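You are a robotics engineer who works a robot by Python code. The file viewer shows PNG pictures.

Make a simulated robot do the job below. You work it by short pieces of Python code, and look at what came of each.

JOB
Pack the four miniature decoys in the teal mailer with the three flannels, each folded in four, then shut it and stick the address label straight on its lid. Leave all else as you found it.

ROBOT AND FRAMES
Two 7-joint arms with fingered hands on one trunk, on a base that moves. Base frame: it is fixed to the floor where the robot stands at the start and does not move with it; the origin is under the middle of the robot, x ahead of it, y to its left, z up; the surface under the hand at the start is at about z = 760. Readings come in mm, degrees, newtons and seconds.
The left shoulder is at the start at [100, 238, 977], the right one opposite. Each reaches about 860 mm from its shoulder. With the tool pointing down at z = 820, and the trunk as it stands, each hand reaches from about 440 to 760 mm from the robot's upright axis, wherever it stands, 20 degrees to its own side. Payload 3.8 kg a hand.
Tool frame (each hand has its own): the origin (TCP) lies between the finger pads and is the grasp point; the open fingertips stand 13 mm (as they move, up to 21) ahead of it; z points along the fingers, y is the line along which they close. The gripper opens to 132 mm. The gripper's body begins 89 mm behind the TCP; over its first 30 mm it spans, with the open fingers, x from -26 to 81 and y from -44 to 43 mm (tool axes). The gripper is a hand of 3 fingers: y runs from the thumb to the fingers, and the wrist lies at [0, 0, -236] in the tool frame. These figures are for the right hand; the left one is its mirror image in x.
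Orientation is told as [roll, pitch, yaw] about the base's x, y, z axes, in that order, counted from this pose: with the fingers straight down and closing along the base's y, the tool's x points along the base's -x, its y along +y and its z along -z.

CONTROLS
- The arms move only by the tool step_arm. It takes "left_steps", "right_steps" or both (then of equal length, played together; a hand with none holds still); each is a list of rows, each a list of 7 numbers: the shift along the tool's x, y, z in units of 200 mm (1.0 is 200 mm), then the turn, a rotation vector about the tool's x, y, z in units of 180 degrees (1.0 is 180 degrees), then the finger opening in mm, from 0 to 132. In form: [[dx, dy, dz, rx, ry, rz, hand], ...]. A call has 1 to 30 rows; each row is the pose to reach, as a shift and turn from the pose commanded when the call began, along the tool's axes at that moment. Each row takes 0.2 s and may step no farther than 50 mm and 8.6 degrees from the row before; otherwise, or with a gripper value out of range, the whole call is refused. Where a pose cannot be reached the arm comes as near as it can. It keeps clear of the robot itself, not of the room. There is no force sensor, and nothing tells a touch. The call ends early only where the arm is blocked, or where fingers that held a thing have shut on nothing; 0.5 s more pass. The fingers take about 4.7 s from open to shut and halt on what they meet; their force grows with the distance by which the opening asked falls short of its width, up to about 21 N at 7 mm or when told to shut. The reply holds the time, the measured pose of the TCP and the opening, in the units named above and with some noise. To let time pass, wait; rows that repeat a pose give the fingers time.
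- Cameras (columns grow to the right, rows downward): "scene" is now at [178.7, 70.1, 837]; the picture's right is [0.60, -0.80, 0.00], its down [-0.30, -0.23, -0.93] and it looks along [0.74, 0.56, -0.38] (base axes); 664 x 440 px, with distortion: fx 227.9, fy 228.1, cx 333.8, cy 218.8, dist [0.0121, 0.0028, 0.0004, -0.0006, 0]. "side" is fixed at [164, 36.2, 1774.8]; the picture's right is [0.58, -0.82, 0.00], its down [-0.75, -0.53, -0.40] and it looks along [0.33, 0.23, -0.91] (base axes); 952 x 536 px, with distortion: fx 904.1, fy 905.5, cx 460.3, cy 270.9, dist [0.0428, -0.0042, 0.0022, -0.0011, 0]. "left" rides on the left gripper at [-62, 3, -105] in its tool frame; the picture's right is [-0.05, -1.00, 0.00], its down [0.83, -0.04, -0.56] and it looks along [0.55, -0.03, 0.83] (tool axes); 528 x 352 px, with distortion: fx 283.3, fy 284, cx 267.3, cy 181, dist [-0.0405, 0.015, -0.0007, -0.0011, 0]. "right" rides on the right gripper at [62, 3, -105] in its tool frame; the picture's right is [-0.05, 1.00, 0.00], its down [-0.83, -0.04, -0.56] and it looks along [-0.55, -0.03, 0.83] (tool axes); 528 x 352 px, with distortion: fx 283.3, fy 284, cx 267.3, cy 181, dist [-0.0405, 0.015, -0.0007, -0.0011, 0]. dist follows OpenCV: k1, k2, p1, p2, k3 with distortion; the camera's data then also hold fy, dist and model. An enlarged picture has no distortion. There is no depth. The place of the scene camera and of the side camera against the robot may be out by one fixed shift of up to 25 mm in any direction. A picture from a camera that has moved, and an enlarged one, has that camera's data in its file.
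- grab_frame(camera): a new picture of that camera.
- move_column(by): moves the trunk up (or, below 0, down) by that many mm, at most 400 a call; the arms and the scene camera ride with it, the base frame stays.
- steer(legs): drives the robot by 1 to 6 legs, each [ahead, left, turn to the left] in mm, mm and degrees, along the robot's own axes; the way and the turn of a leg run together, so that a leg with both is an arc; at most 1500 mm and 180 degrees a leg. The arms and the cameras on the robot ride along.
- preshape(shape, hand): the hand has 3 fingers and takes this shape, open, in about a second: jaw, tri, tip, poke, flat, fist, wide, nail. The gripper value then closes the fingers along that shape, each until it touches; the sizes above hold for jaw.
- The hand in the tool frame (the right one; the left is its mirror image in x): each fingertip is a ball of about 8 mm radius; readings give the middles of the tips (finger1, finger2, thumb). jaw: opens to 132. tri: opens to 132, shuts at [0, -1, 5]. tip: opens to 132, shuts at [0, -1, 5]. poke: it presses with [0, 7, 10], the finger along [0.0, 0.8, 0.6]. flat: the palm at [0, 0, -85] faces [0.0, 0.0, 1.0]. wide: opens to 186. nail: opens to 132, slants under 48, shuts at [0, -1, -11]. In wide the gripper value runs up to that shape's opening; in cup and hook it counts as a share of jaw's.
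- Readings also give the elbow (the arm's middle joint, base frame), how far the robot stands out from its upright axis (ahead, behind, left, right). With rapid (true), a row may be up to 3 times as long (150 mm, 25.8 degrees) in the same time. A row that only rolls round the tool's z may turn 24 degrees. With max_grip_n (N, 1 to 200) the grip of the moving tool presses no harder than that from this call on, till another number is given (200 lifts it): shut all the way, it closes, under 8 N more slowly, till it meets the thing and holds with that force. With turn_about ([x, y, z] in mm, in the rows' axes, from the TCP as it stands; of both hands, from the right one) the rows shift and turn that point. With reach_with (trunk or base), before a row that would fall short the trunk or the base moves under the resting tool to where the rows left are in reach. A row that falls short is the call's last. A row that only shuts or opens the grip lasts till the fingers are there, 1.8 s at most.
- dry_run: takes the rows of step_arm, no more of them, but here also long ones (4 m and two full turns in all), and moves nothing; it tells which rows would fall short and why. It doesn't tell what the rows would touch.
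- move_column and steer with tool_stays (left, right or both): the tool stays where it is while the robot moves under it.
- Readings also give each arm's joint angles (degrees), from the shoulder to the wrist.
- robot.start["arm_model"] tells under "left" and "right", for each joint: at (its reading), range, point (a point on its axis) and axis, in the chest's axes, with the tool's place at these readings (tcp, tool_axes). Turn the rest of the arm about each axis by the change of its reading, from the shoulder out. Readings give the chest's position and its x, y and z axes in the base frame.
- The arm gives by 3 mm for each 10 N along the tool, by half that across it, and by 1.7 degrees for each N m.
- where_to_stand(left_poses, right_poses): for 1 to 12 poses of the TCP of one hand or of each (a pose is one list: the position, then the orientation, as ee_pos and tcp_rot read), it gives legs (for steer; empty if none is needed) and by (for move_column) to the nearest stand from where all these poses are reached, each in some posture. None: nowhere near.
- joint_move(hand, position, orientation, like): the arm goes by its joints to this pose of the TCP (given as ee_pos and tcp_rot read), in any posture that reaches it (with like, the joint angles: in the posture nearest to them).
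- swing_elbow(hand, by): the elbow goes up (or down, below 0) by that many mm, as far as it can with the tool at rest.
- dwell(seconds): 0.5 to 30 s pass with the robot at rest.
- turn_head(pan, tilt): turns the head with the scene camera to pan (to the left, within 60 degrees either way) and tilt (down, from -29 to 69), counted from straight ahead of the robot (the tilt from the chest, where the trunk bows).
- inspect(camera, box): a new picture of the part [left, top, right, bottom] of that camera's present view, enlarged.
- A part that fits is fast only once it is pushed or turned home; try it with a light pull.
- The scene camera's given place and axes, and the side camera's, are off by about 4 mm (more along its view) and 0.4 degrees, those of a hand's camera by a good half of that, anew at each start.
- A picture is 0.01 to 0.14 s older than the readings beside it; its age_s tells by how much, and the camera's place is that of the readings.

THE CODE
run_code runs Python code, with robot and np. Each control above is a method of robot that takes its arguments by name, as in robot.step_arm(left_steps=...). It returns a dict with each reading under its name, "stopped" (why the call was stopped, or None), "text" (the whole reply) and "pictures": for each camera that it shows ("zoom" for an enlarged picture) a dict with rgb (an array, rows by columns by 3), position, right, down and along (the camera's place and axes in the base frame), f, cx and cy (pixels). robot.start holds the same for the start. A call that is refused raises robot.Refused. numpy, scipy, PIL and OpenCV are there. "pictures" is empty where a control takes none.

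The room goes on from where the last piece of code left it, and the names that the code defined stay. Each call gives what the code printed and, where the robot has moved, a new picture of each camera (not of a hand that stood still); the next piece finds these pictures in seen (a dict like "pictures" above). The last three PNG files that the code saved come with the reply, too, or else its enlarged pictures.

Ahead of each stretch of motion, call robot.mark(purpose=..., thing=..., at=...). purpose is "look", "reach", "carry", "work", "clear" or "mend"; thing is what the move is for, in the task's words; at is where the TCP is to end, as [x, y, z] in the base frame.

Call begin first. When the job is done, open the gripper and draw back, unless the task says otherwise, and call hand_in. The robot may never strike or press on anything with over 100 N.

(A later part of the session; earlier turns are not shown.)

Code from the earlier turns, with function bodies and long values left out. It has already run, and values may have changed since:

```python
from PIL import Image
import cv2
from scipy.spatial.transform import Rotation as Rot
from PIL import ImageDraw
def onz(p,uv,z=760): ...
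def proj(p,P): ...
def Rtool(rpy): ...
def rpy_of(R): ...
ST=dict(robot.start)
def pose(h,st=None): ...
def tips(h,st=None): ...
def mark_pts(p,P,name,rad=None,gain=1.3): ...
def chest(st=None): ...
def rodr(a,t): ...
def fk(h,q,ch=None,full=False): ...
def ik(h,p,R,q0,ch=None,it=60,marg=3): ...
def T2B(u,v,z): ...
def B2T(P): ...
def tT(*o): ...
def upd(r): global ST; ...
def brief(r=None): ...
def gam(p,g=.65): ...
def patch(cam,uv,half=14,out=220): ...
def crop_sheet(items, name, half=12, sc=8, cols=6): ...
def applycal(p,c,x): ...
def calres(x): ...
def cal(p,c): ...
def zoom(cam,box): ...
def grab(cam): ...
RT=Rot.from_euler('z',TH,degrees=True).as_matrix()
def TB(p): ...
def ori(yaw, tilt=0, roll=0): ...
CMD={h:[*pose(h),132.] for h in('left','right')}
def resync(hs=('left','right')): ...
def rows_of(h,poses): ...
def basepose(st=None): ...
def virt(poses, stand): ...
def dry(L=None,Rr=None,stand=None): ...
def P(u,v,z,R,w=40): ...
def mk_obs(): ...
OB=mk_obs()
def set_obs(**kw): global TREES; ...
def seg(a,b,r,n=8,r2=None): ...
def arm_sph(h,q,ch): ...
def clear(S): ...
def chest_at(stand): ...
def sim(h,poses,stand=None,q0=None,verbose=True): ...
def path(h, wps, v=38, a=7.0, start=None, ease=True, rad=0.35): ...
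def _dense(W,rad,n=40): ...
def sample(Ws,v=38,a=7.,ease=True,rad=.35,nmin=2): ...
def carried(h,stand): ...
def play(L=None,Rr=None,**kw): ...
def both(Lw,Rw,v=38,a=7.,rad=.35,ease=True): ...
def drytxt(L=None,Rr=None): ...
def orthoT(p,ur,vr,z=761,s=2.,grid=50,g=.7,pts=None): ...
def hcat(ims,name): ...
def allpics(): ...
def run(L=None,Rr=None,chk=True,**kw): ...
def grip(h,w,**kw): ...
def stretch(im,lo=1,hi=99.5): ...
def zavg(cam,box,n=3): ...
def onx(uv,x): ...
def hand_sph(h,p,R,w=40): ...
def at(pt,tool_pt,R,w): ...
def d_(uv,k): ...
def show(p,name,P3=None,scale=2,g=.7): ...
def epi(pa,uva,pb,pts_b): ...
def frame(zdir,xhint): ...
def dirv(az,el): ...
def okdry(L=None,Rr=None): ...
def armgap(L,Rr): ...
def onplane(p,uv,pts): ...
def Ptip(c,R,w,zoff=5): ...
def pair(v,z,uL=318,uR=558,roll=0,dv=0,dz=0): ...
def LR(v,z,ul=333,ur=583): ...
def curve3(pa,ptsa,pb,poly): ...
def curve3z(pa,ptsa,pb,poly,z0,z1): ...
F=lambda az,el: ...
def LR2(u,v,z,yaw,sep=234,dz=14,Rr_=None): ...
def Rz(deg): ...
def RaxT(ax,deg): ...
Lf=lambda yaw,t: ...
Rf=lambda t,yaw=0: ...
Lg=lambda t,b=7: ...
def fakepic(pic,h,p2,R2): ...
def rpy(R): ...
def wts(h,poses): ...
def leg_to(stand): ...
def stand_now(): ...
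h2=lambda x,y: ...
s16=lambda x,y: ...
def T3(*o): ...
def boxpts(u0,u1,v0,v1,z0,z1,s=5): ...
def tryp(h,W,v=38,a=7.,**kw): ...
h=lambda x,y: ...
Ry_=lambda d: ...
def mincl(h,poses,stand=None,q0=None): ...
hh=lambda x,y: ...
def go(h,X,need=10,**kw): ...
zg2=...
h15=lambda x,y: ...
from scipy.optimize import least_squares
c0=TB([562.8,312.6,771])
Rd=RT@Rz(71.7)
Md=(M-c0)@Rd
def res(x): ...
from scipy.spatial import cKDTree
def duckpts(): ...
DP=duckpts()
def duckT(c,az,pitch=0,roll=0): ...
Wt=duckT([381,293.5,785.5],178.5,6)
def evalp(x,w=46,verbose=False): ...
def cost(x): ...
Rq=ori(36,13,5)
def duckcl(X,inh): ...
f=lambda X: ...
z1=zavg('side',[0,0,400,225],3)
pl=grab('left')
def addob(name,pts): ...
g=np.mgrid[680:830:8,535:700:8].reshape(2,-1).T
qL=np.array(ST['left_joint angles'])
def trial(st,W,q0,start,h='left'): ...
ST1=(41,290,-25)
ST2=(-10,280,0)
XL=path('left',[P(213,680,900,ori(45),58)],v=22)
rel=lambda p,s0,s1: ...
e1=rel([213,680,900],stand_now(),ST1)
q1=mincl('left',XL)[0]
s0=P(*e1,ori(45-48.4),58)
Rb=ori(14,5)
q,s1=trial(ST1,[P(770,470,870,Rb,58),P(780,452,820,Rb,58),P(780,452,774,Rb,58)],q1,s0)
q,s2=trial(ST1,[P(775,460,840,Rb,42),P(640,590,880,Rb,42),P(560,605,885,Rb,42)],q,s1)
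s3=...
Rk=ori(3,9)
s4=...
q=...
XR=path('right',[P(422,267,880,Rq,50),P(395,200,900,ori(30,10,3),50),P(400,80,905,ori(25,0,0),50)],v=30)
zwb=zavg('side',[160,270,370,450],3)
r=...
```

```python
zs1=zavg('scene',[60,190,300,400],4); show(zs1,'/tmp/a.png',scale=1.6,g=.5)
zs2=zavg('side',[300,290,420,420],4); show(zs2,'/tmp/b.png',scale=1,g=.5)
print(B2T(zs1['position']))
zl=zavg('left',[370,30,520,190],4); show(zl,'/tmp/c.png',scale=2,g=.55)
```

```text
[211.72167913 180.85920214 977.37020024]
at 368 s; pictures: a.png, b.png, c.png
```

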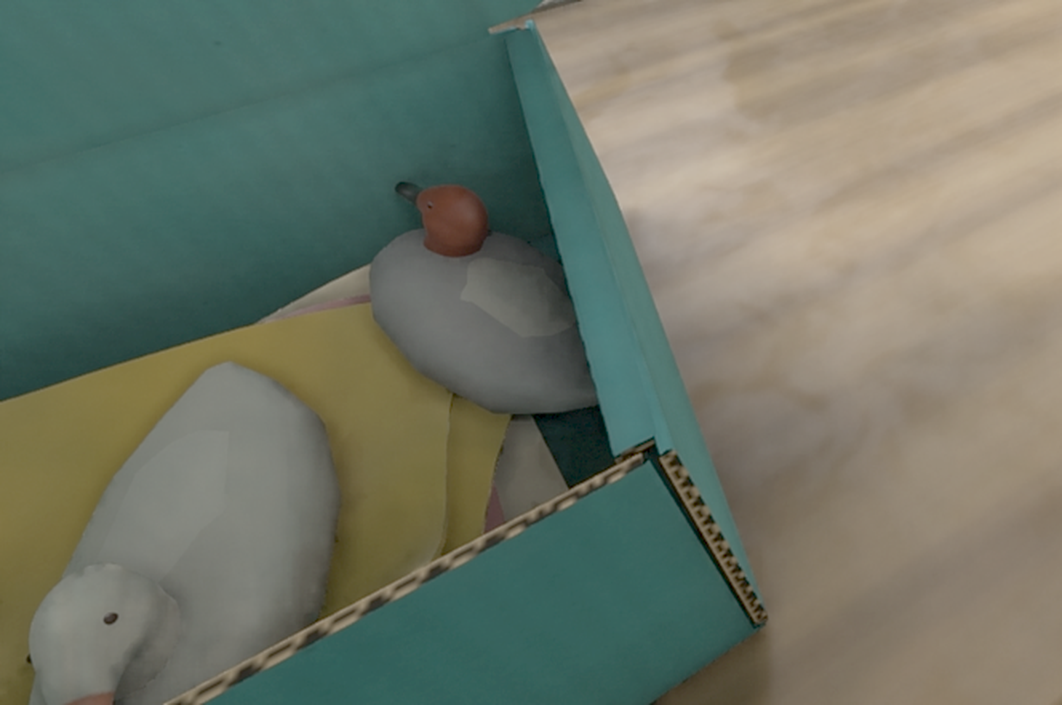

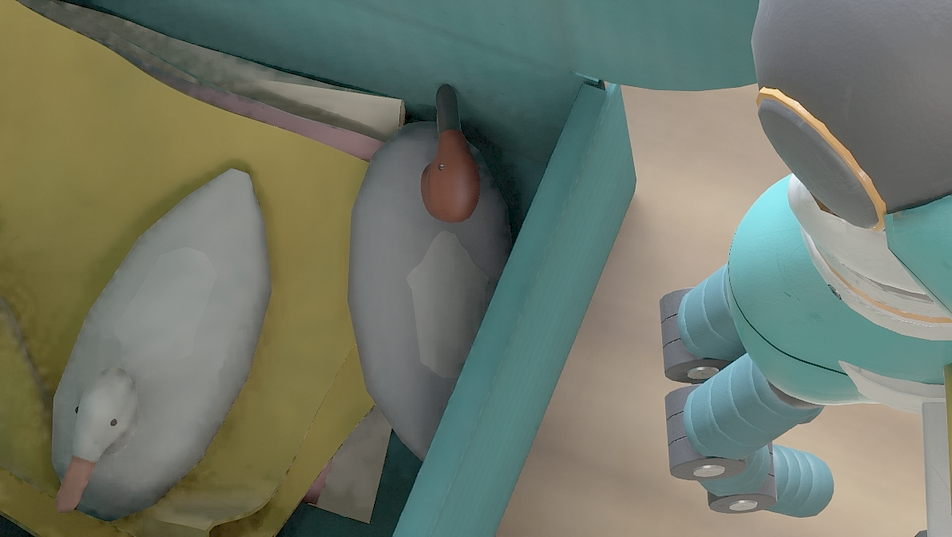

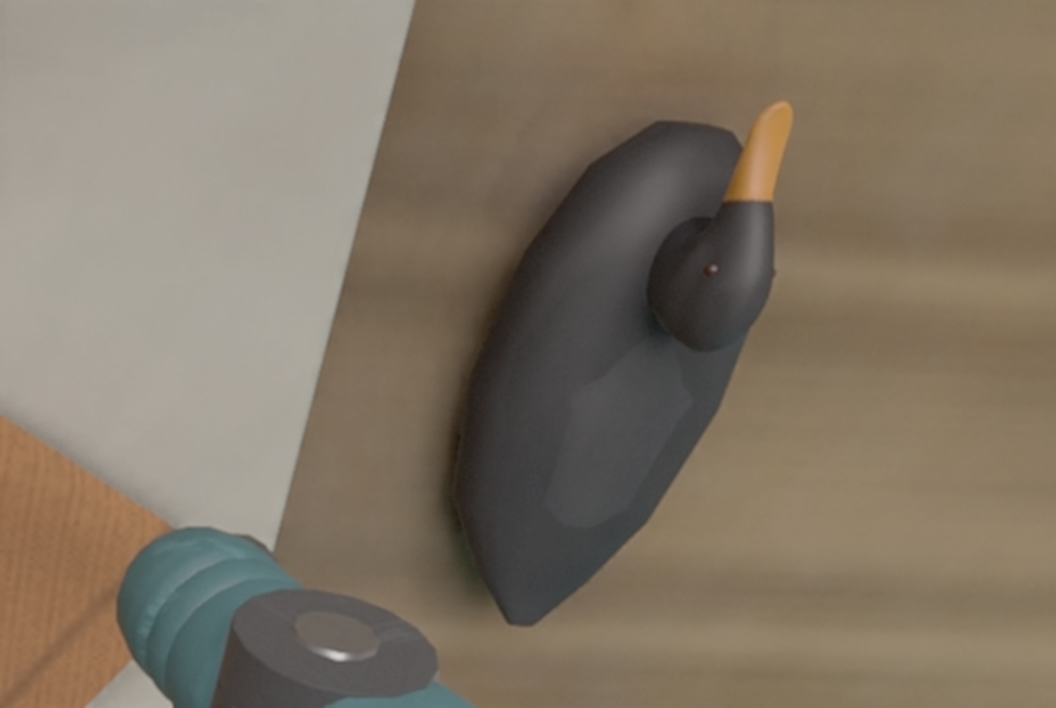

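```python
h16=lambda x,y:((x+.5)/1.6-.5,(y+.5)/1.6-.5)
Mg=np.vstack([Md[[0,1,2,3,6]],[(TB([580.9,366.9,785.2])-c0)@Rd]])
print(Mg.round(1))
# decoy y+ is its left side: patch points 3,4 and eye 6 are on the left
Ml=np.array([Md[0],Md[3],Md[4],Md[6],Mg[5]])
o1=np.array([h16(*a) for a in[(473,258),(460,297),(520,333),(430,206),(398,189)]]); o2=np.array([(445,231),(407,276),(420,360),(442,167),(446,87)],float)
for a,b in zip(o1,o2): print(T3((zs1,a),(zs2,b)))
def res(x):
    Q=Ml@(RT@Rz(36)@Rot.from_rotvec(x[3:6]).as_matrix()).T+TB(x[:3])
    return np.r_[(proj(zs1,Q)-o1).ravel(),(proj(zs2,Q)-o2).ravel()*.5]
s=least_squares(res,[416,250,785,0,0,0]); print(s.x[:3].round(1),np.degrees(s.x[3:]).round(1),np.abs(s.fun).max())
Gt=DP@(Rz(36)@Rot.from_rotvec(s.x[3:6]).as_matrix()).T+s.x[:3]
print('min v',Gt[Gt[:,1].argmin()].round(1),'max u',Gt[Gt[:,0].argmax()].round(1),'top',Gt[:,2].max(),'bottom',Gt[:,2].min())
print('inner rim',T3((zs1,h16(505,35)),(zs2,(588,84))), B2T(onz(zs1,h16(612,452),844)).round(1),B2T(onz(zs1,h16(560,260),844)).round(1),B2T(onz(zs2,(395,530),844)).round(1))
show(zs2,'/tmp/b.png',P3=Gt[::23]@RT.T,scale=1,g=.5)
```

```text
[[ 11.3   0.4  14. ]
 [ -1.6 -10.6  14. ]
 [-23.4  -7.7  14. ]
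 [ -1.8  11.8  14. ]
 [ 28.9   6.3  24. ]
 [ 57.2  -0.1  14.2]]
(array([433.7, 234.5, 795.2]), [0.9, 0.9])
(array([417.8, 238.6, 796.6]), [0.6, 0.6])
(array([398. , 226.7, 793.6]), [0.7, 0.7])
(array([446.4, 239.2, 809.4]), [0.9, 0.9])
(array([470.5, 249.4, 802.4]), [1.2, 1.2])
[420.2 236.6 781.8] [ 30.7  -9.3 -11.3] 6.327944725035763
min v [386.7 206.6 779.4] max u [475.3 251.2 800.4] top 815.0640672606652 bottom 764.5867289063931
inner rim (array([471.3, 204. , 843.5]), [1.3, 1.3]) [310.5 204.3 844. ] [363.1 205.1 844. ] [342.6 202.8 844. ]
at 368 s; pictures: b.png
```

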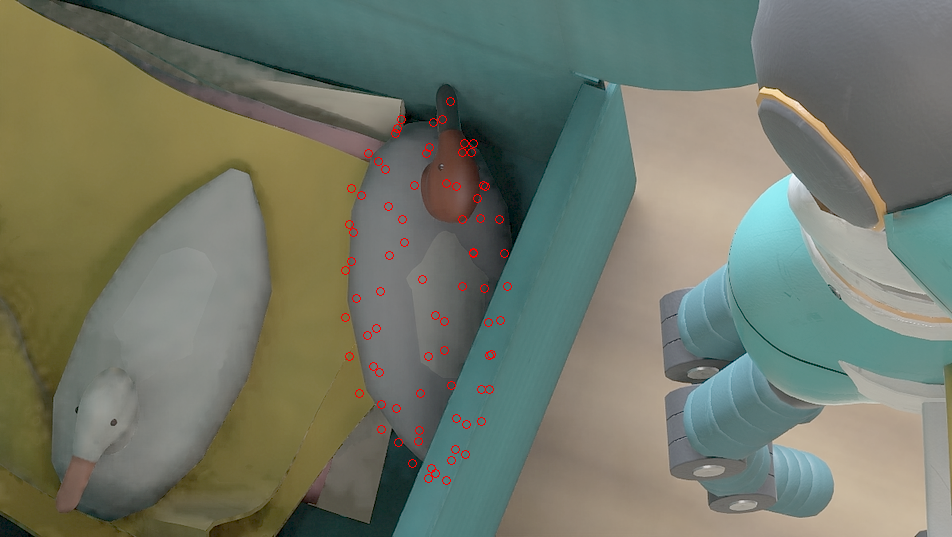

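```python
def orthoU(p,u,vr,zr,s=2.,grid=20,g=.5):
    H=int((zr[1]-zr[0])*s);W=int((vr[1]-vr[0])*s)
    Z,V=np.meshgrid(zr[1]-(np.arange(H)+.5)/s,vr[1]-(np.arange(W)+.5)/s,indexing='ij')
    U=u(Z) if callable(u) else np.full(Z.shape,u)
    uv=proj(p,np.c_[U.ravel(),V.ravel(),Z.ravel()]@RT.T).reshape(H,W,2).astype(np.float32)
    I=Image.fromarray(cv2.remap(gam(p,g),uv[...,0],uv[...,1],cv2.INTER_CUBIC));d=ImageDraw.Draw(I,'RGBA')
    for z in range(int(np.ceil(zr[0]/grid))*grid,int(zr[1]),grid):
        y=(zr[1]-z)*s; d.line([(0,y),(W,y)],fill=(255,255,0,50)); d.text((2,y-11),str(z),fill=(255,255,0,255))
    for v in range(int(np.ceil(vr[0]/grid))*grid,int(vr[1]),grid):
        x=(vr[1]-v)*s; d.line([(x,0),(x,H)],fill=(255,255,0,50)); d.text((x+2,2),str(v),fill=(255,255,0,255))
    return I
zlid=zavg('side',[80,110,470,340],5)
orthoU(zlid,473,(110,530),(820,1110),s=2.6).save('/tmp/a.png')
zlid2=zavg('scene',[0,0,330,260],5)
orthoU(zlid2,473,(110,330),(800,1060),s=3).save('/tmp/b.png')
```

```text
at 368 s; pictures: a.png, b.png
```

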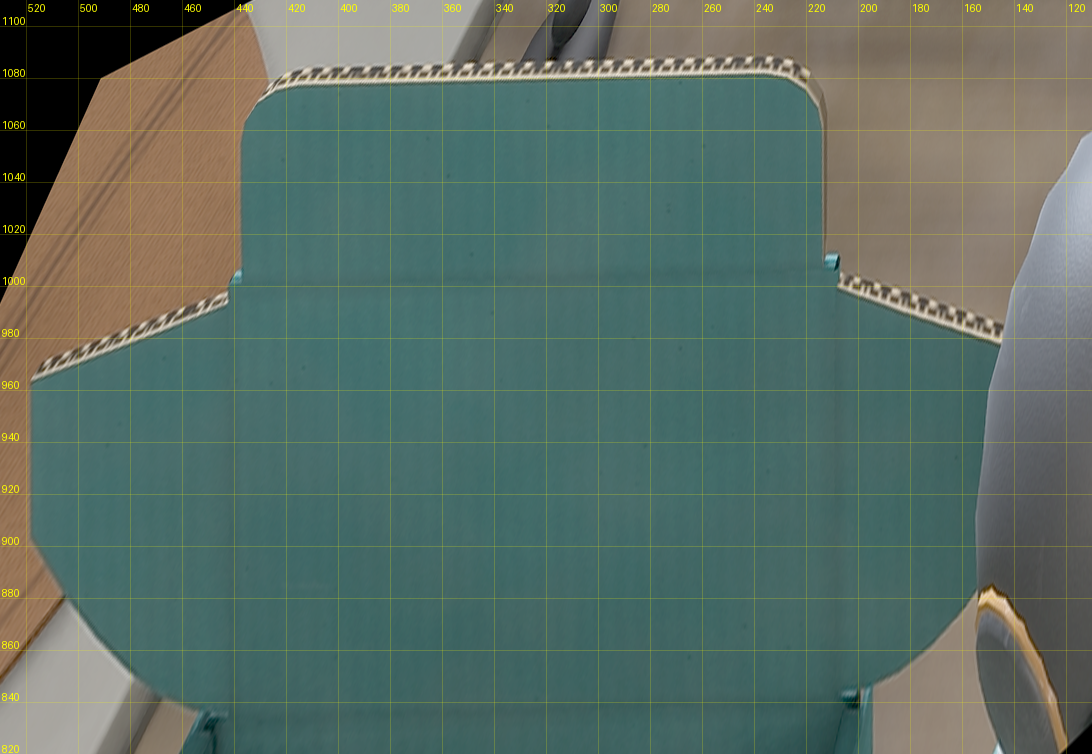

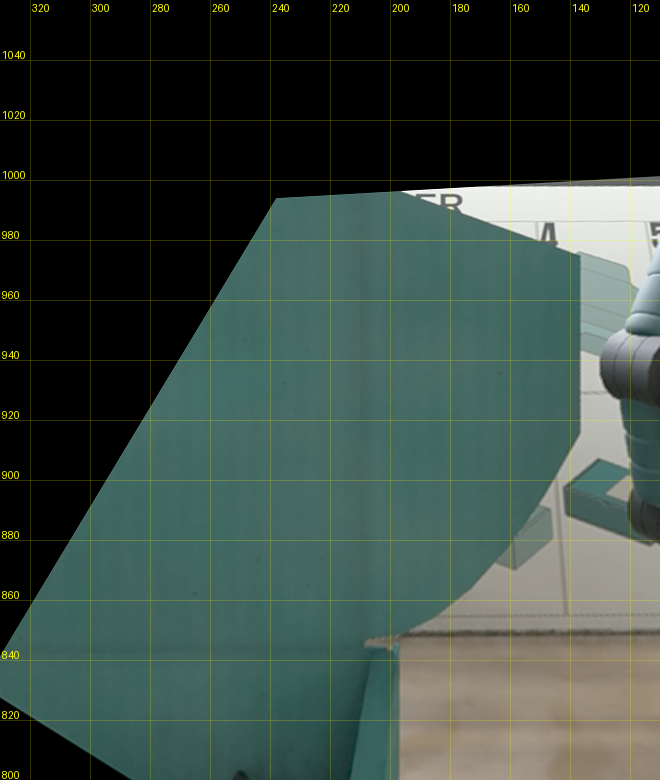

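```python
h12=lambda x,y:((x+.5)/1.2-.5,(y+.5)/1.2-.5)
print('bill',B2T(onz(z1,h12(841,246),786)).round(1),'eyes',B2T(onz(z1,h12(850,192),796)).round(1),'tail',B2T(onz(z1,h12(895,74),782)).round(1))
print('black bill',T3((zl,hh(784,103)),(zg2,hh(469,514))),T3((zl,hh(784,103)),(z1,h12(730,388))),'tail',T3((zl,hh(520,624)),(zg2,hh(822,390))))
Rb=ori(14,4)
X=path('left',[P(750,490,885,Rb,60),P(783,455,840,Rb,60)],v=30)
r=go('left',X)
if r:
    zn=zavg('left',[150,0,400,200],4); show(zn,'/tmp/a.png',scale=2,g=.55)
```

```text
bill [739.5 444.  786. ] eyes [761.9 447.9 796. ] tail [839.4 462.3 782. ]
black bill (array([653.3, 454.1, 789.7]), [0.8, 0.8]) (array([652. , 456. , 791.2]), [1.0, 1.0]) tail (array([547.3, 455.7, 779.1]), [1.5, 1.5])
10 ik 0.0 {'hgreen': (31, 8)} elb [ 494.  543. 1155.]
left ikerr 0.0 head 391 qend [ 96.  60. -99.  46. -70.  69. -51.] {'hcard': (44, 9), 'hgreen': (31, 8)}
left at [782.8 454.7 839. ] err [-0.2 -0.3 -1. ] ang 0.3 w 59.2 q [96, 60, -97, 46, -71, 69, -51] elb [ 494.  544. 1153.]
at 370 s; pictures: scene, left, side, a.png
```

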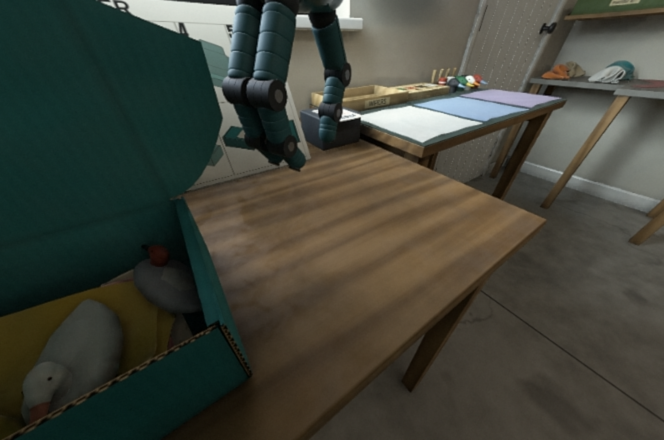

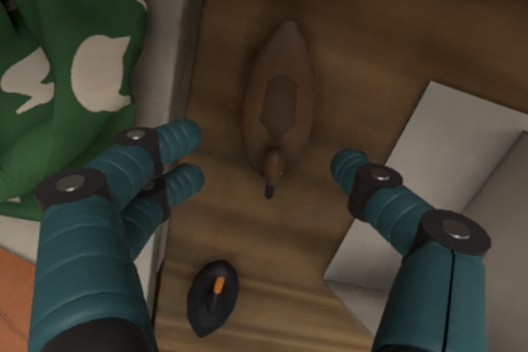

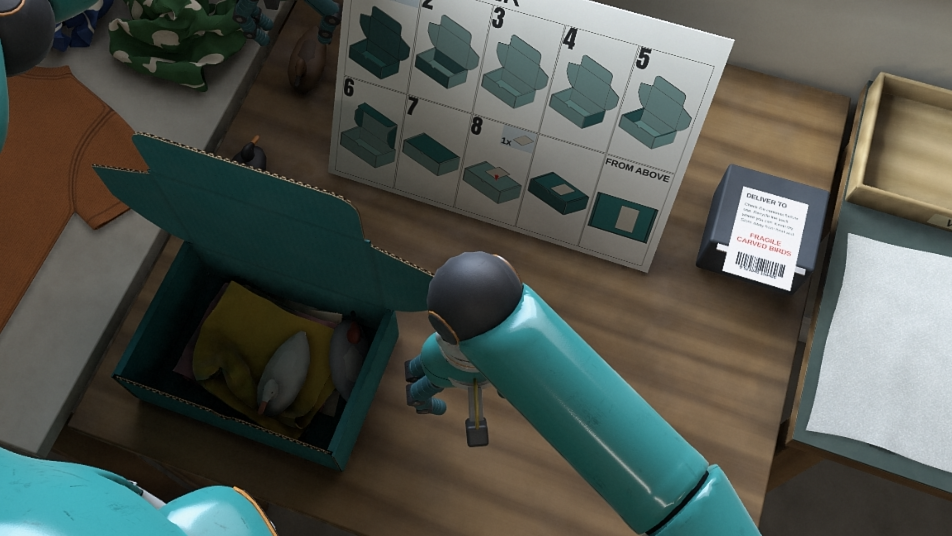

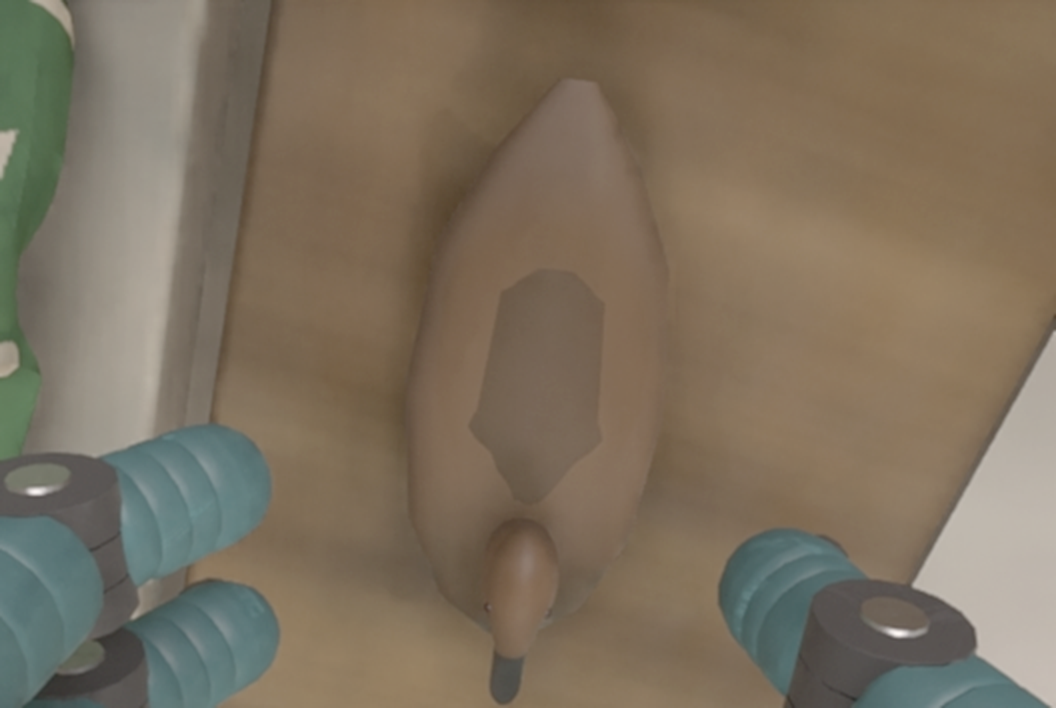

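```python
print('bill',T3((zn,hh(504,703)),(z1,h12(841,246))),'eyeL',T3((zn,hh(487,607)),(z1,h12(838,193))),'eyeR',T3((zn,hh(550,613)),(z1,h12(862,192))),'tail',T3((zn,hh(580,80)),(z1,h12(895,74))))
V=[(441,232),(668,272),(410,385),(659,412),(411,518),(634,535),(441,592),(587,605)]
Q=np.array([B2T(onz(zn,hh(*a),771)) for a in V])
for i in range(0,8,2): print(((Q[i]+Q[i+1])[:2]/2).round(1), np.linalg.norm(Q[i]-Q[i+1]).round(1))
print('patch tip',B2T(onz(zn,hh(528,503),785)).round(1),'patch rear',B2T(onz(zn,hh(555,269),785)).round(1),'tail',B2T(onz(zn,hh(580,80),782)).round(1),'bill',B2T(onz(zn,hh(504,703),785)).round(1))
```

```text
bill (array([736.9, 440.4, 791.3]), [1.4, 1.4]) eyeL (array([759.2, 450.6, 797.5]), [1.6, 1.6]) eyeR (array([762.3, 439.9, 799.5]), [1.4, 1.4]) tail (array([839.9, 460.5, 783. ]), [1.8, 1.8])
[815.8 453.8] 39.6
[790.7 449.3] 46.2
[765.8 443.7] 44.1
[750.  440.6] 30.1
patch tip [776.  446.4 785. ] patch rear [815.1 454.5 785. ] tail [841.1 459.1 782. ] bill [733.7 438.  785. ]
at 370 s; pictures: none, as the robot has not moved
```

```python
Rb=ori(11.3,2,.5)
X=path('left',[Ptip([782,448,812],Rb,62),Ptip([782,447.3,770.5],Rb,62)],v=13)
r=go('left',X)
print([B2T(t).round(1) for t in tips('left')])
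zn2=zavg('left',[110,0,420,250],3); show(zn2,'/tmp/a.png',scale=2,g=.55)
```

```text
7 ik 0.3 {'hcard': (38, 2), 'hbench': (18, 6), 'hgreen': (22, 5), 'alid': (31, 6)} elb [ 496.  506. 1103.]
left ikerr 0.3 head 359 qend [ 89.  51. -96.  31. -68.  68. -60.] {'hcard': (38, 2), 'hbench': (18, 6), 'hgreen': (22, 5), 'alid': (31, 6)}
left at [781.6 447.4 775.6] err [-0.2  0.2  0.1] ang 0.2 w 61.3 q [89, 51, -95, 31, -69, 68, -60] elb [ 496.  507. 1103.]
[array([785.8, 487.8, 771.4]), array([762.4, 483.4, 769.6]), array([789.7, 408.1, 771.5])]
at 372 s; pictures: scene, left, side, a.png
```

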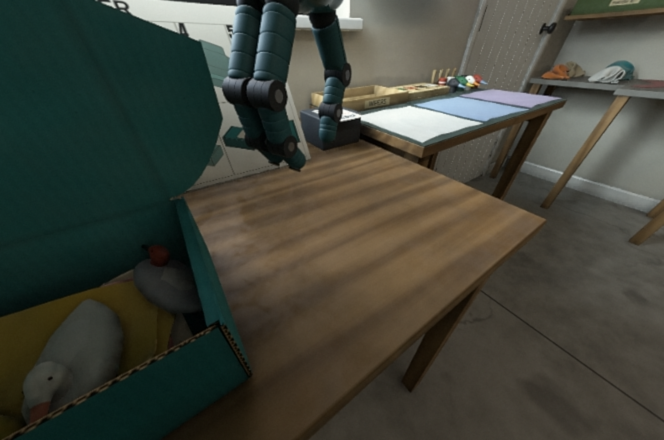

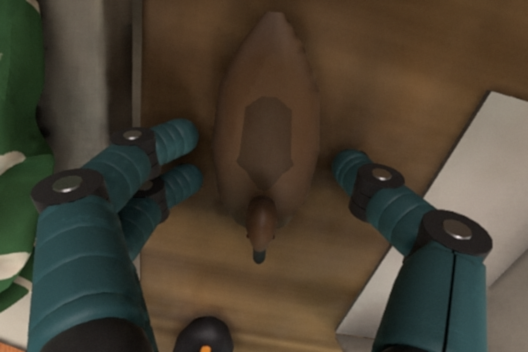

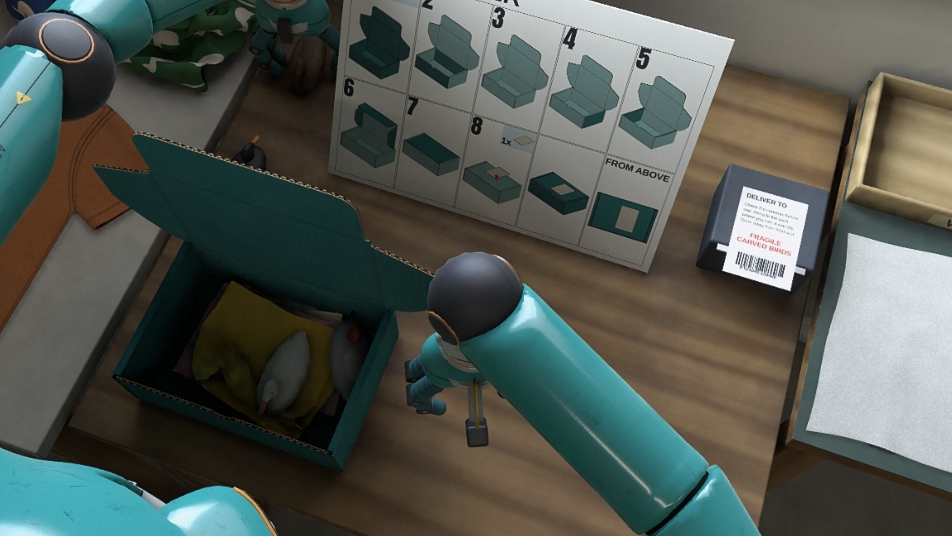

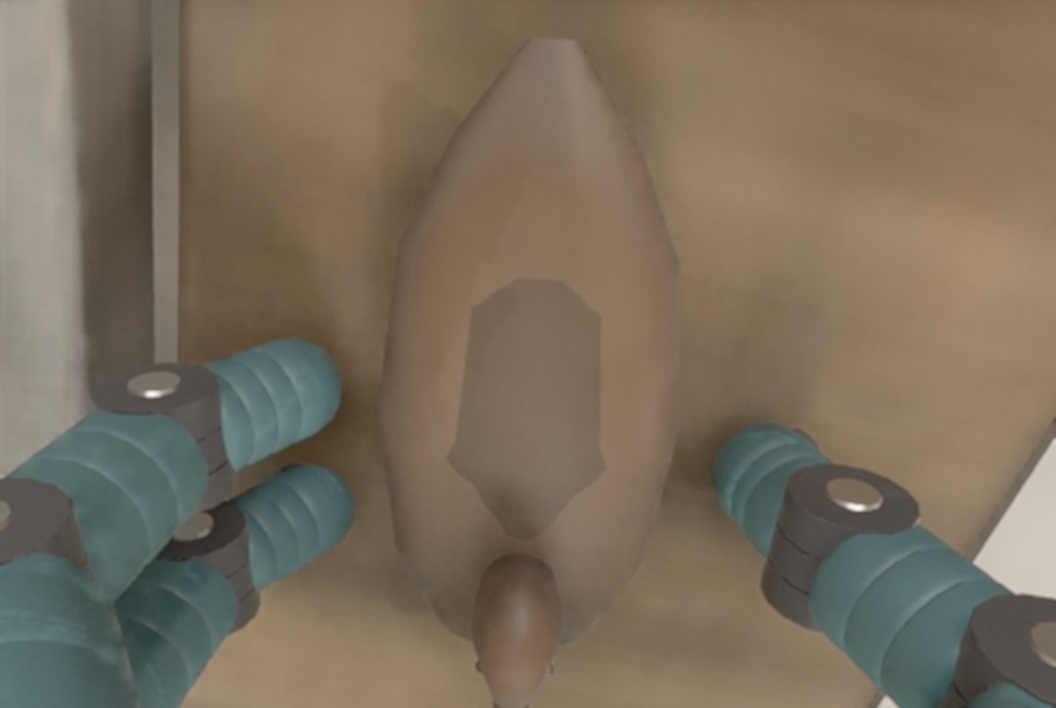

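```python
for z_ in (756,760,764,768):
    a=[B2T(onz(zn,hh(*q),z_)).round(1)[:2] for q in((272,5),(215,410))]; b=[B2T(onz(zn2,hh(*q),z_)).round(1)[:2] for q in((180,5),(177,355))]
    print(z_,a,b)
for a,b in(((469,425),(447,458)),((602,440),(606,467)),((501,292),(472,308)),((604,303),(601,317))): print(T3((zn,hh(*a)),(zn2,hh(*b))))
print(np.linalg.norm(onz(zn,hh(469,425),785)-onz(zn,hh(602,440),785)),np.linalg.norm(onz(zn2,hh(447,458),785)-onz(zn2,hh(606,467),785)))
```

```text
756 [array([836.8, 509.6]), array([765.9, 508.2])] [array([831.6, 510.4]), array([779.4, 509.8])]
760 [array([836.9, 508.9]), array([767.4, 507.4])] [array([831.9, 508.9]), array([781.3, 508.3])]
764 [array([836.9, 508.1]), array([768.9, 506.7])] [array([832.2, 507.4]), array([783.2, 506.8])]
768 [array([836.9, 507.3]), array([770.4, 505.9])] [array([832.5, 505.9]), array([785.2, 505.3])]
(array([786.4, 460.7, 783.8]), [0.3, 0.3])
(array([789.8, 437.3, 781.5]), [0.3, 0.3])
(array([809.4, 461.9, 785.2]), [0.3, 0.3])
(array([812.5, 445.4, 784.9]), [0.2, 0.2])
23.19551267433915 22.98567816630661
at 372 s; pictures: none, as the robot has not moved
```

```python
r=upd(robot.step_arm(left_steps=[[0,0,0,0,0,0,0.]],max_grip_n=20)); CMD['left'][2]=0; print(ST['left_grip_width'],ST['left_fingertips'],r['stopped'])
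p0=B2T(CMD['left'][0])
X=[(TB(p0+[0,0,d]),Rb,0) for d in (2,5,9,15,22,30)]
robot.mark(purpose='carry',thing='brown miniature decoy',at=TB([368,385,808]).tolist())
play(X,None)
print(ST['left_fingertips'])
zn3=zavg('left',[110,0,420,280],3); show(zn3,'/tmp/a.png',scale=2,g=.55)
```

```text
41.1 [[-12.9, 28.2, 5.1], [11.6, 26.8, 4.7], [0.2, -30.0, 4.2]] None
left at [781.6 447.6 805.1] err [-0.3  0.3 -0.4] ang 0.1 w 41.0 q [92, 55, -96, 37, -70, 70, -57] elb [ 497.  520. 1125.]
[[-12.9, 28.2, 5.1], [11.6, 26.8, 4.7], [0.2, -30.0, 4.2]]
at 375 s; pictures: scene, left, side, a.png
```

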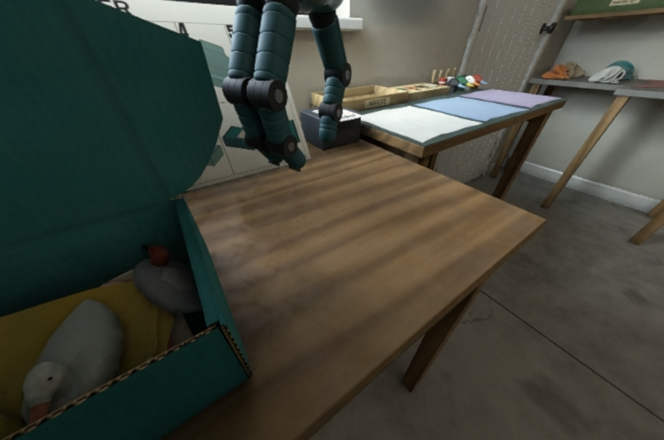

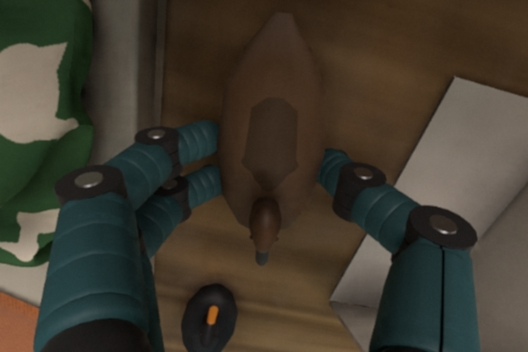

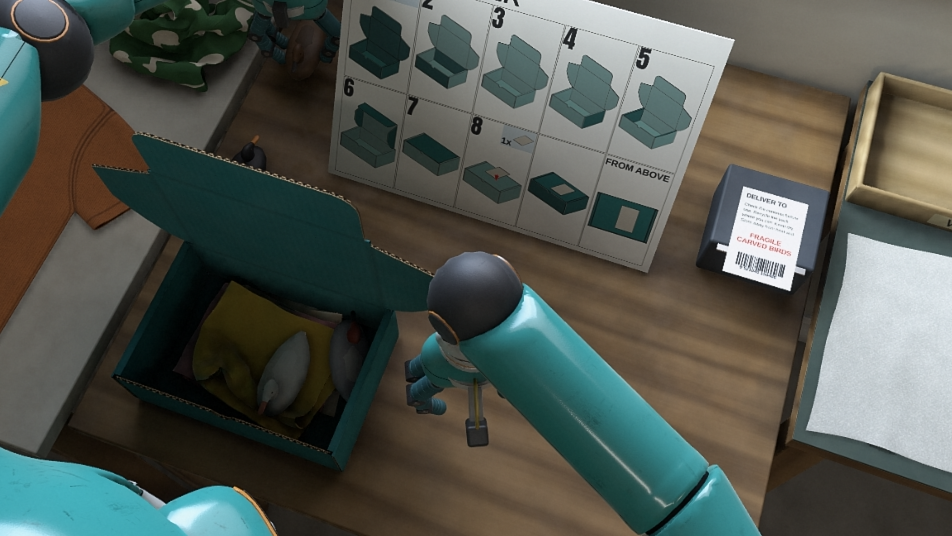

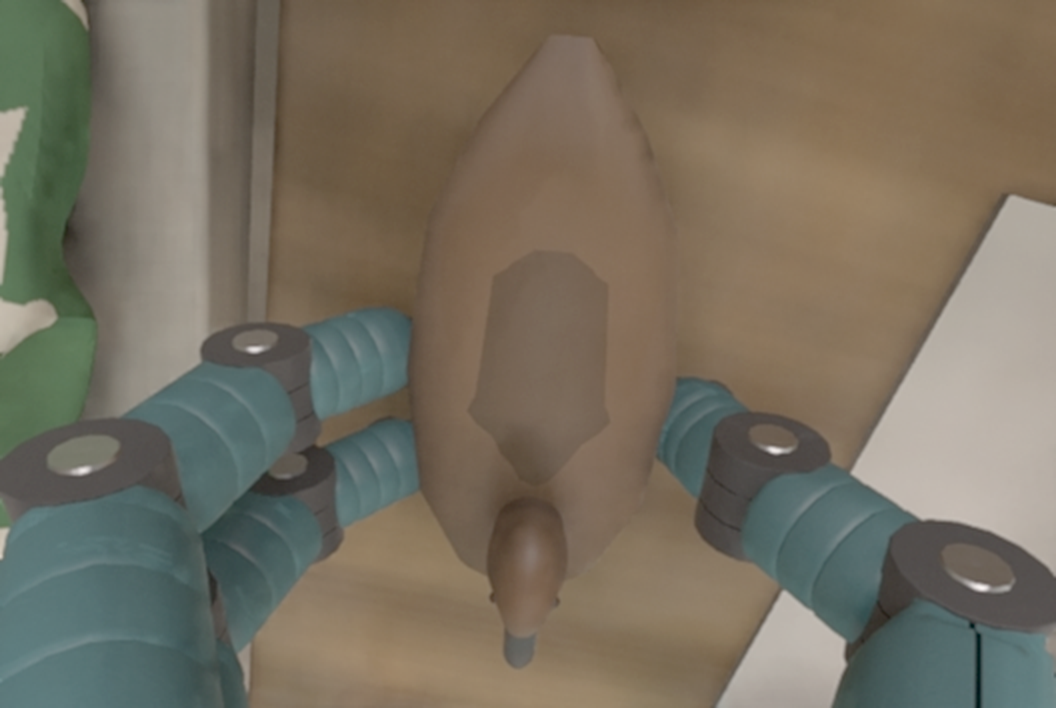

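```python
ST2=(-15,315,0)
# lid model from the measured outline
def lidpts():
    pts=[]
    for z in np.arange(843,1083,4.):
        r=z-843
        if r<=160: d=np.interp(r,[0,12,22,40,73,132,157,160],[0,24,36,52,72,72,0,0]); lo,hi=208-d,438+d+4
        else: lo,hi=212,434
        for v in np.linspace(lo,hi,int((hi-lo)/4)): pts.append([472.5,v,z])
    return pts
addob('lid',lidpts())
addob('white',Wt); addob('grey',Gt); addob('black',duckT([597,455,771],0))
pH,RH=pose('left'); cD=TB([790.7,449.3,771+29.5]); RD=RT@Rz(191.1); inhB=((cD-pH)@RH,RH.T@RD); print(inhB[0].round(1))
Rn=ori(10,2,8)
Xa=path('left',[P(778,450,850,Rb,0),P(660,480,872,Rb,0),P(560,605,875,Rb,0)],v=32)
f=lambda X:[(p,R,42) for p,R,w in X]
q,em,c,e=mincl('left',f(Xa)); print(len(Xa),em,c,duckcl(Xa,inhB))
Xb=path('left',[P(385,610,880,Rb,0),P(368,470,882,Rn,0),P(374,377,876,Rn,0),P(374,377,820,Rn,0)],v=32,start=Xa[-1])
q=mincl('left',[Xa[-1]]*3,ST2,q)[0]
print(len(Xb),mincl('left',f(Xb),ST2,q),duckcl(Xb,inhB))
for roll in (6,8,10,12):
  for z_ in (803,795):
    print(roll,z_,{k:round(v,1) for k,v in clear(hand_sph('left',TB([374,377,z_]),ori(10,2,roll),50)).items() if v<30})
print(leg_to(ST2))
```

```text
[-9.1 -0.1  4.9]
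12 0.16175850490290206 {'hcard': (36, 2), 'hgreen': (35, 0)} {'green': (35, 6)}
15 (array([107.6006558 ,  40.13457309, -98.71171788, 111.00994035,
       -93.06165726,  73.71050806,  13.79535999]), np.float64(0.1611478205758842), {'hbox': (11, 14), 'hlid': (17, 12), 'hwhite': (27, 14)}, array([ 359.,  615., 1179.])) {'box': (20, 10), 'lid': (35, 13)}
6 803 {'box': 4.3, 'lid': 17.8, 'white': 14.1}
6 795 {'box': 3.1, 'lid': 17.9, 'white': 8.9}
8 803 {'box': 5.9, 'lid': 17.2, 'white': 12.7}
8 795 {'box': 5.4, 'lid': 17.2, 'white': 7.8}
10 803 {'box': 7.7, 'lid': 16.5, 'white': 11.4}
10 795 {'box': 7.2, 'lid': 16.6, 'white': 6.7}
12 803 {'box': 9.4, 'lid': 15.8, 'white': 10.2}
12 795 {'box': 8.8, 'lid': 15.9, 'white': 5.8}
[-59.10381524697628, 28.07673148407175, 21.7]
at 375 s; pictures: none, as the robot has not moved
```

```python
r=run(Xa,None,chk=False)
if not r['stopped']:
    r=upd(robot.steer(legs=[leg_to(ST2)],tool_stays='both')); print(r['stopped']); resync(); brief(); print(stand_now(),CMD['left'][2],ST['left_fingertips'])
    CMD['left'][2]=0
if not r['stopped']:
    Rn=ori(10,3,8)
    Xb=path('left',[P(378,612,880,ori(11,4,2),0),P(364,470,882,Rn,0),P(374,377,876,Rn,0),P(374,377,822,Rn,0)],v=32)
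    q,em,c,e=mincl('left',f(Xb)); print(em,c,duckcl(Xb,inhB))
    if min(v[0] for v in c.values())>=9: r=run(Xb,None)
    print(ST['left_fingertips'])
```

```text
left at [559.3 605.5 875.1] err [-0.7  0.5  0.1] ang 0.1 w 41.0 q [96, 111, -101, 112, -83, 63, -39] elb [ 325.  748. 1239.]
None
left T [559.7 605.3 874.9] rot [0.6, -2.1, 26.4] w 41.0 tip q [105.3, 64.5, -98.5, 80.0, -77.5, 69.9, -43.3] elbT [ 302.  739. 1202.]
right T [400.   79.2 905. ] rot [0.2, 0.1, 40.2] w 51.2 tip q [77.3, 73.2, -55.1, 120.1, 88.4, -91.6, -51.3] elbT [ 243. -175. 1134.]
t 382.0 base [-99.5, 299.5, 15.0] chest [-84.0, 302.8, 1144.0] [0.9229, 0.244, -0.2977] stopped None
(np.float64(-18.6), np.float64(315.0), 0.0) 0 [[-12.9, 28.2, 5.1], [11.6, 26.8, 4.7], [0.2, -30.0, 4.2]]
0.14567839475090874 {'hbox': (12, 15), 'hlid': (19, 13), 'hwhite': (29, 15)} {'box': (20, 14), 'lid': (35, 14)}
left ikerr 0.1 head 207 qend [ 110.   40. -100.  112.  -93.   72.   15.] {'hbox': (22, 15), 'hlid': (19, 13), 'hwhite': (40, 15)}
left at [374.1 377.2 822.4] err [0.1 0.2 0.4] ang 0.2 w 41.0 q [109, 40, -100, 112, -93, 73, 15] elb [ 359.  613. 1184.]
[[-12.9, 28.2, 5.1], [11.6, 26.8, 4.7], [0.2, -30.0, 4.2]]
at 386 s; pictures: scene, left, side
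```

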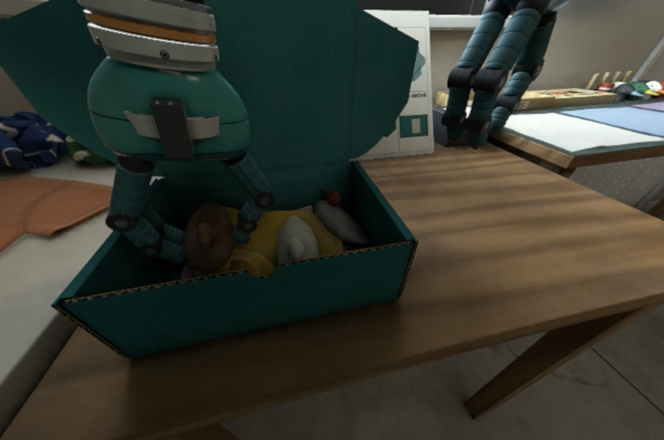

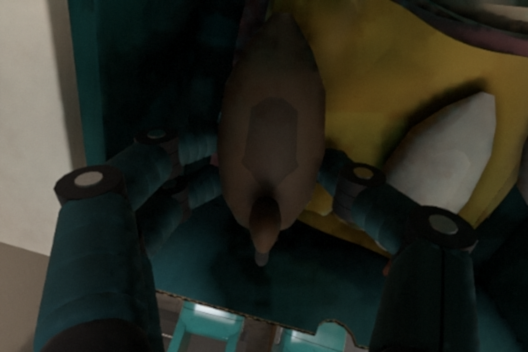

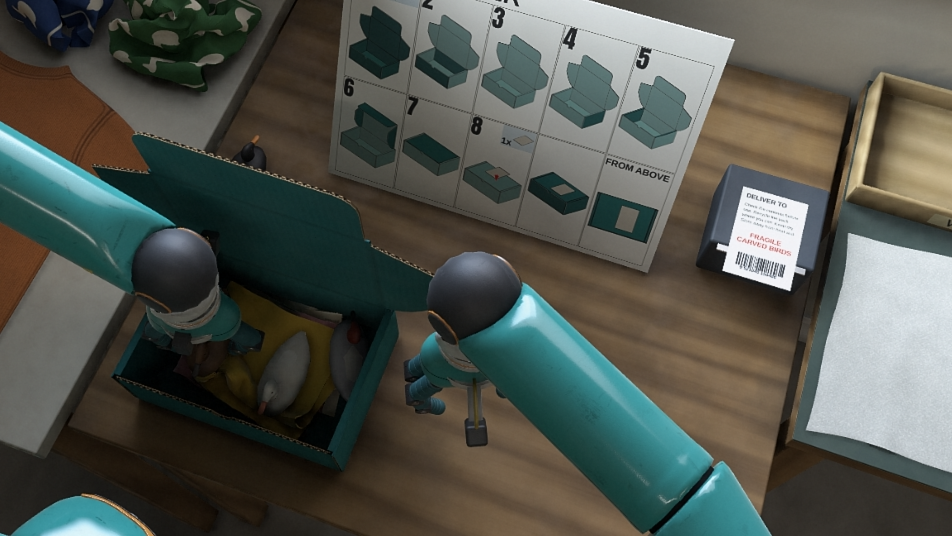

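```python
pl=zavg('left',[0,0,528,352],4); show(pl,'/tmp/a.png',scale=2,g=.42)
print('left rim',[B2T(onz(pl,q,844)).round(1) for q in((70,5),(82,120))],'front rim',[B2T(onz(pl,q,844)).round(1) for q in((170,295),(300,327))])
orthoT(pl,(300,480),(250,450),z=790,s=4,grid=20,g=.42).save('/tmp/b.png')
```

```text
left rim [array([421.7, 445.8, 844. ]), array([384.9, 446.3, 844. ])] front rim [array([296.1, 407.7, 844. ]), array([299.8, 336.4, 844. ])]
at 386 s; pictures: a.png, b.png
```

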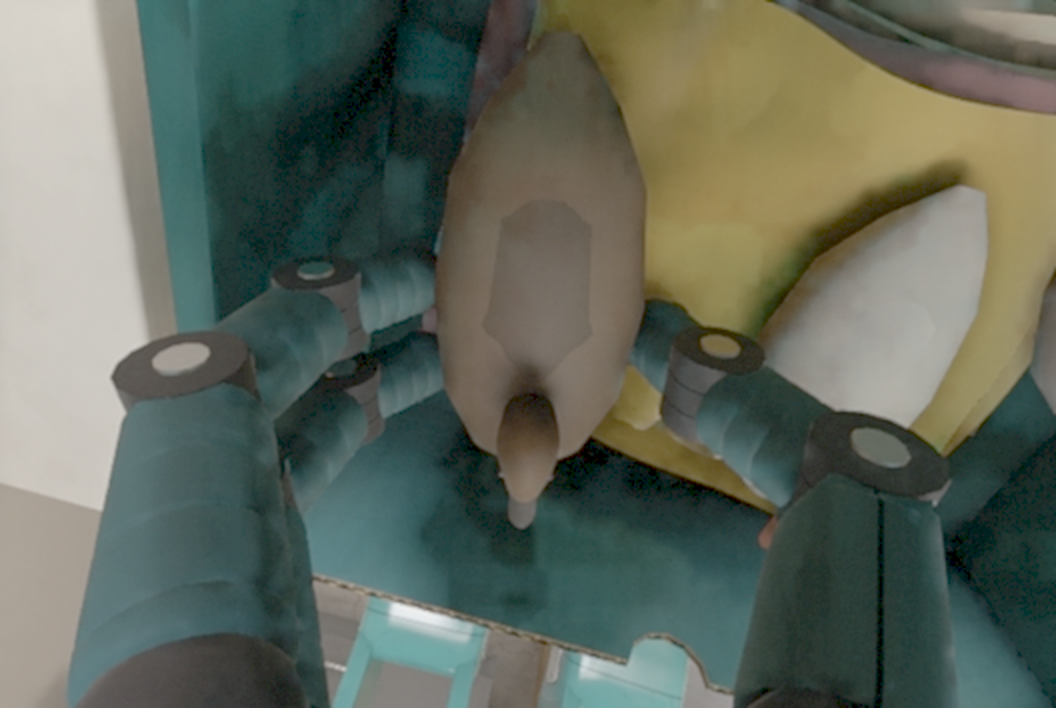

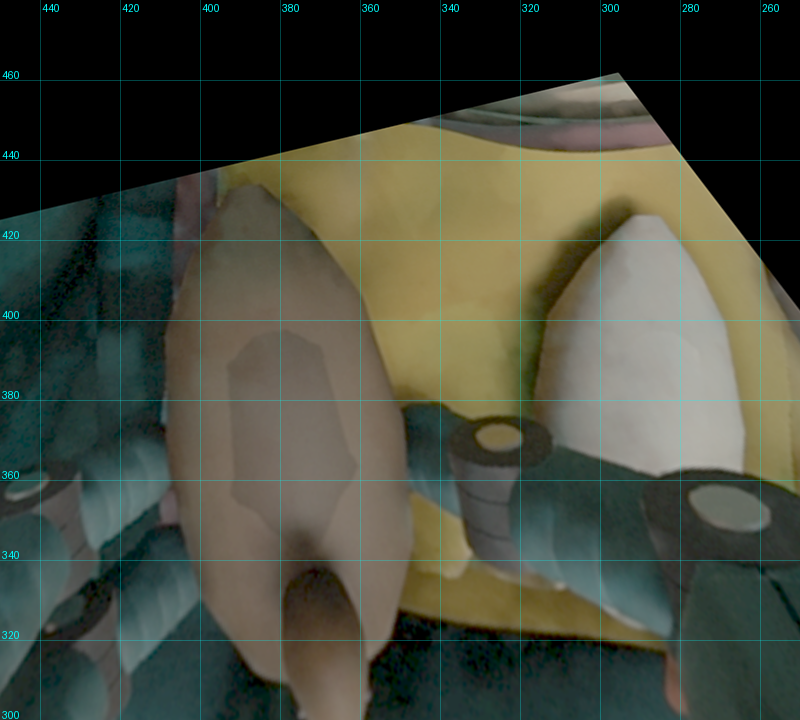

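```python
X=path('left',[P(372,374,810,Rn,0),P(372,374,796,Rn,0)],v=7)
play(X,None); print(ST['left_fingertips'])
pl=zavg('left',[0,0,528,352],3); show(pl,'/tmp/a.png',scale=2,g=.42)
zs2=zavg('side',[160,270,370,450],3); show(zs2,'/tmp/b.png',scale=1,g=.5)
```

```text
left at [372.  374.3 796.8] err [0.  0.3 0.8] ang 0.2 w 41.0 q [107, 38, -102, 110, -96, 71, 16] elb [ 362.  605. 1170.]
[[-12.9, 28.2, 5.1], [11.6, 26.8, 4.7], [0.2, -30.0, 4.2]]
at 387 s; pictures: scene, left, side, a.png, b.png
```

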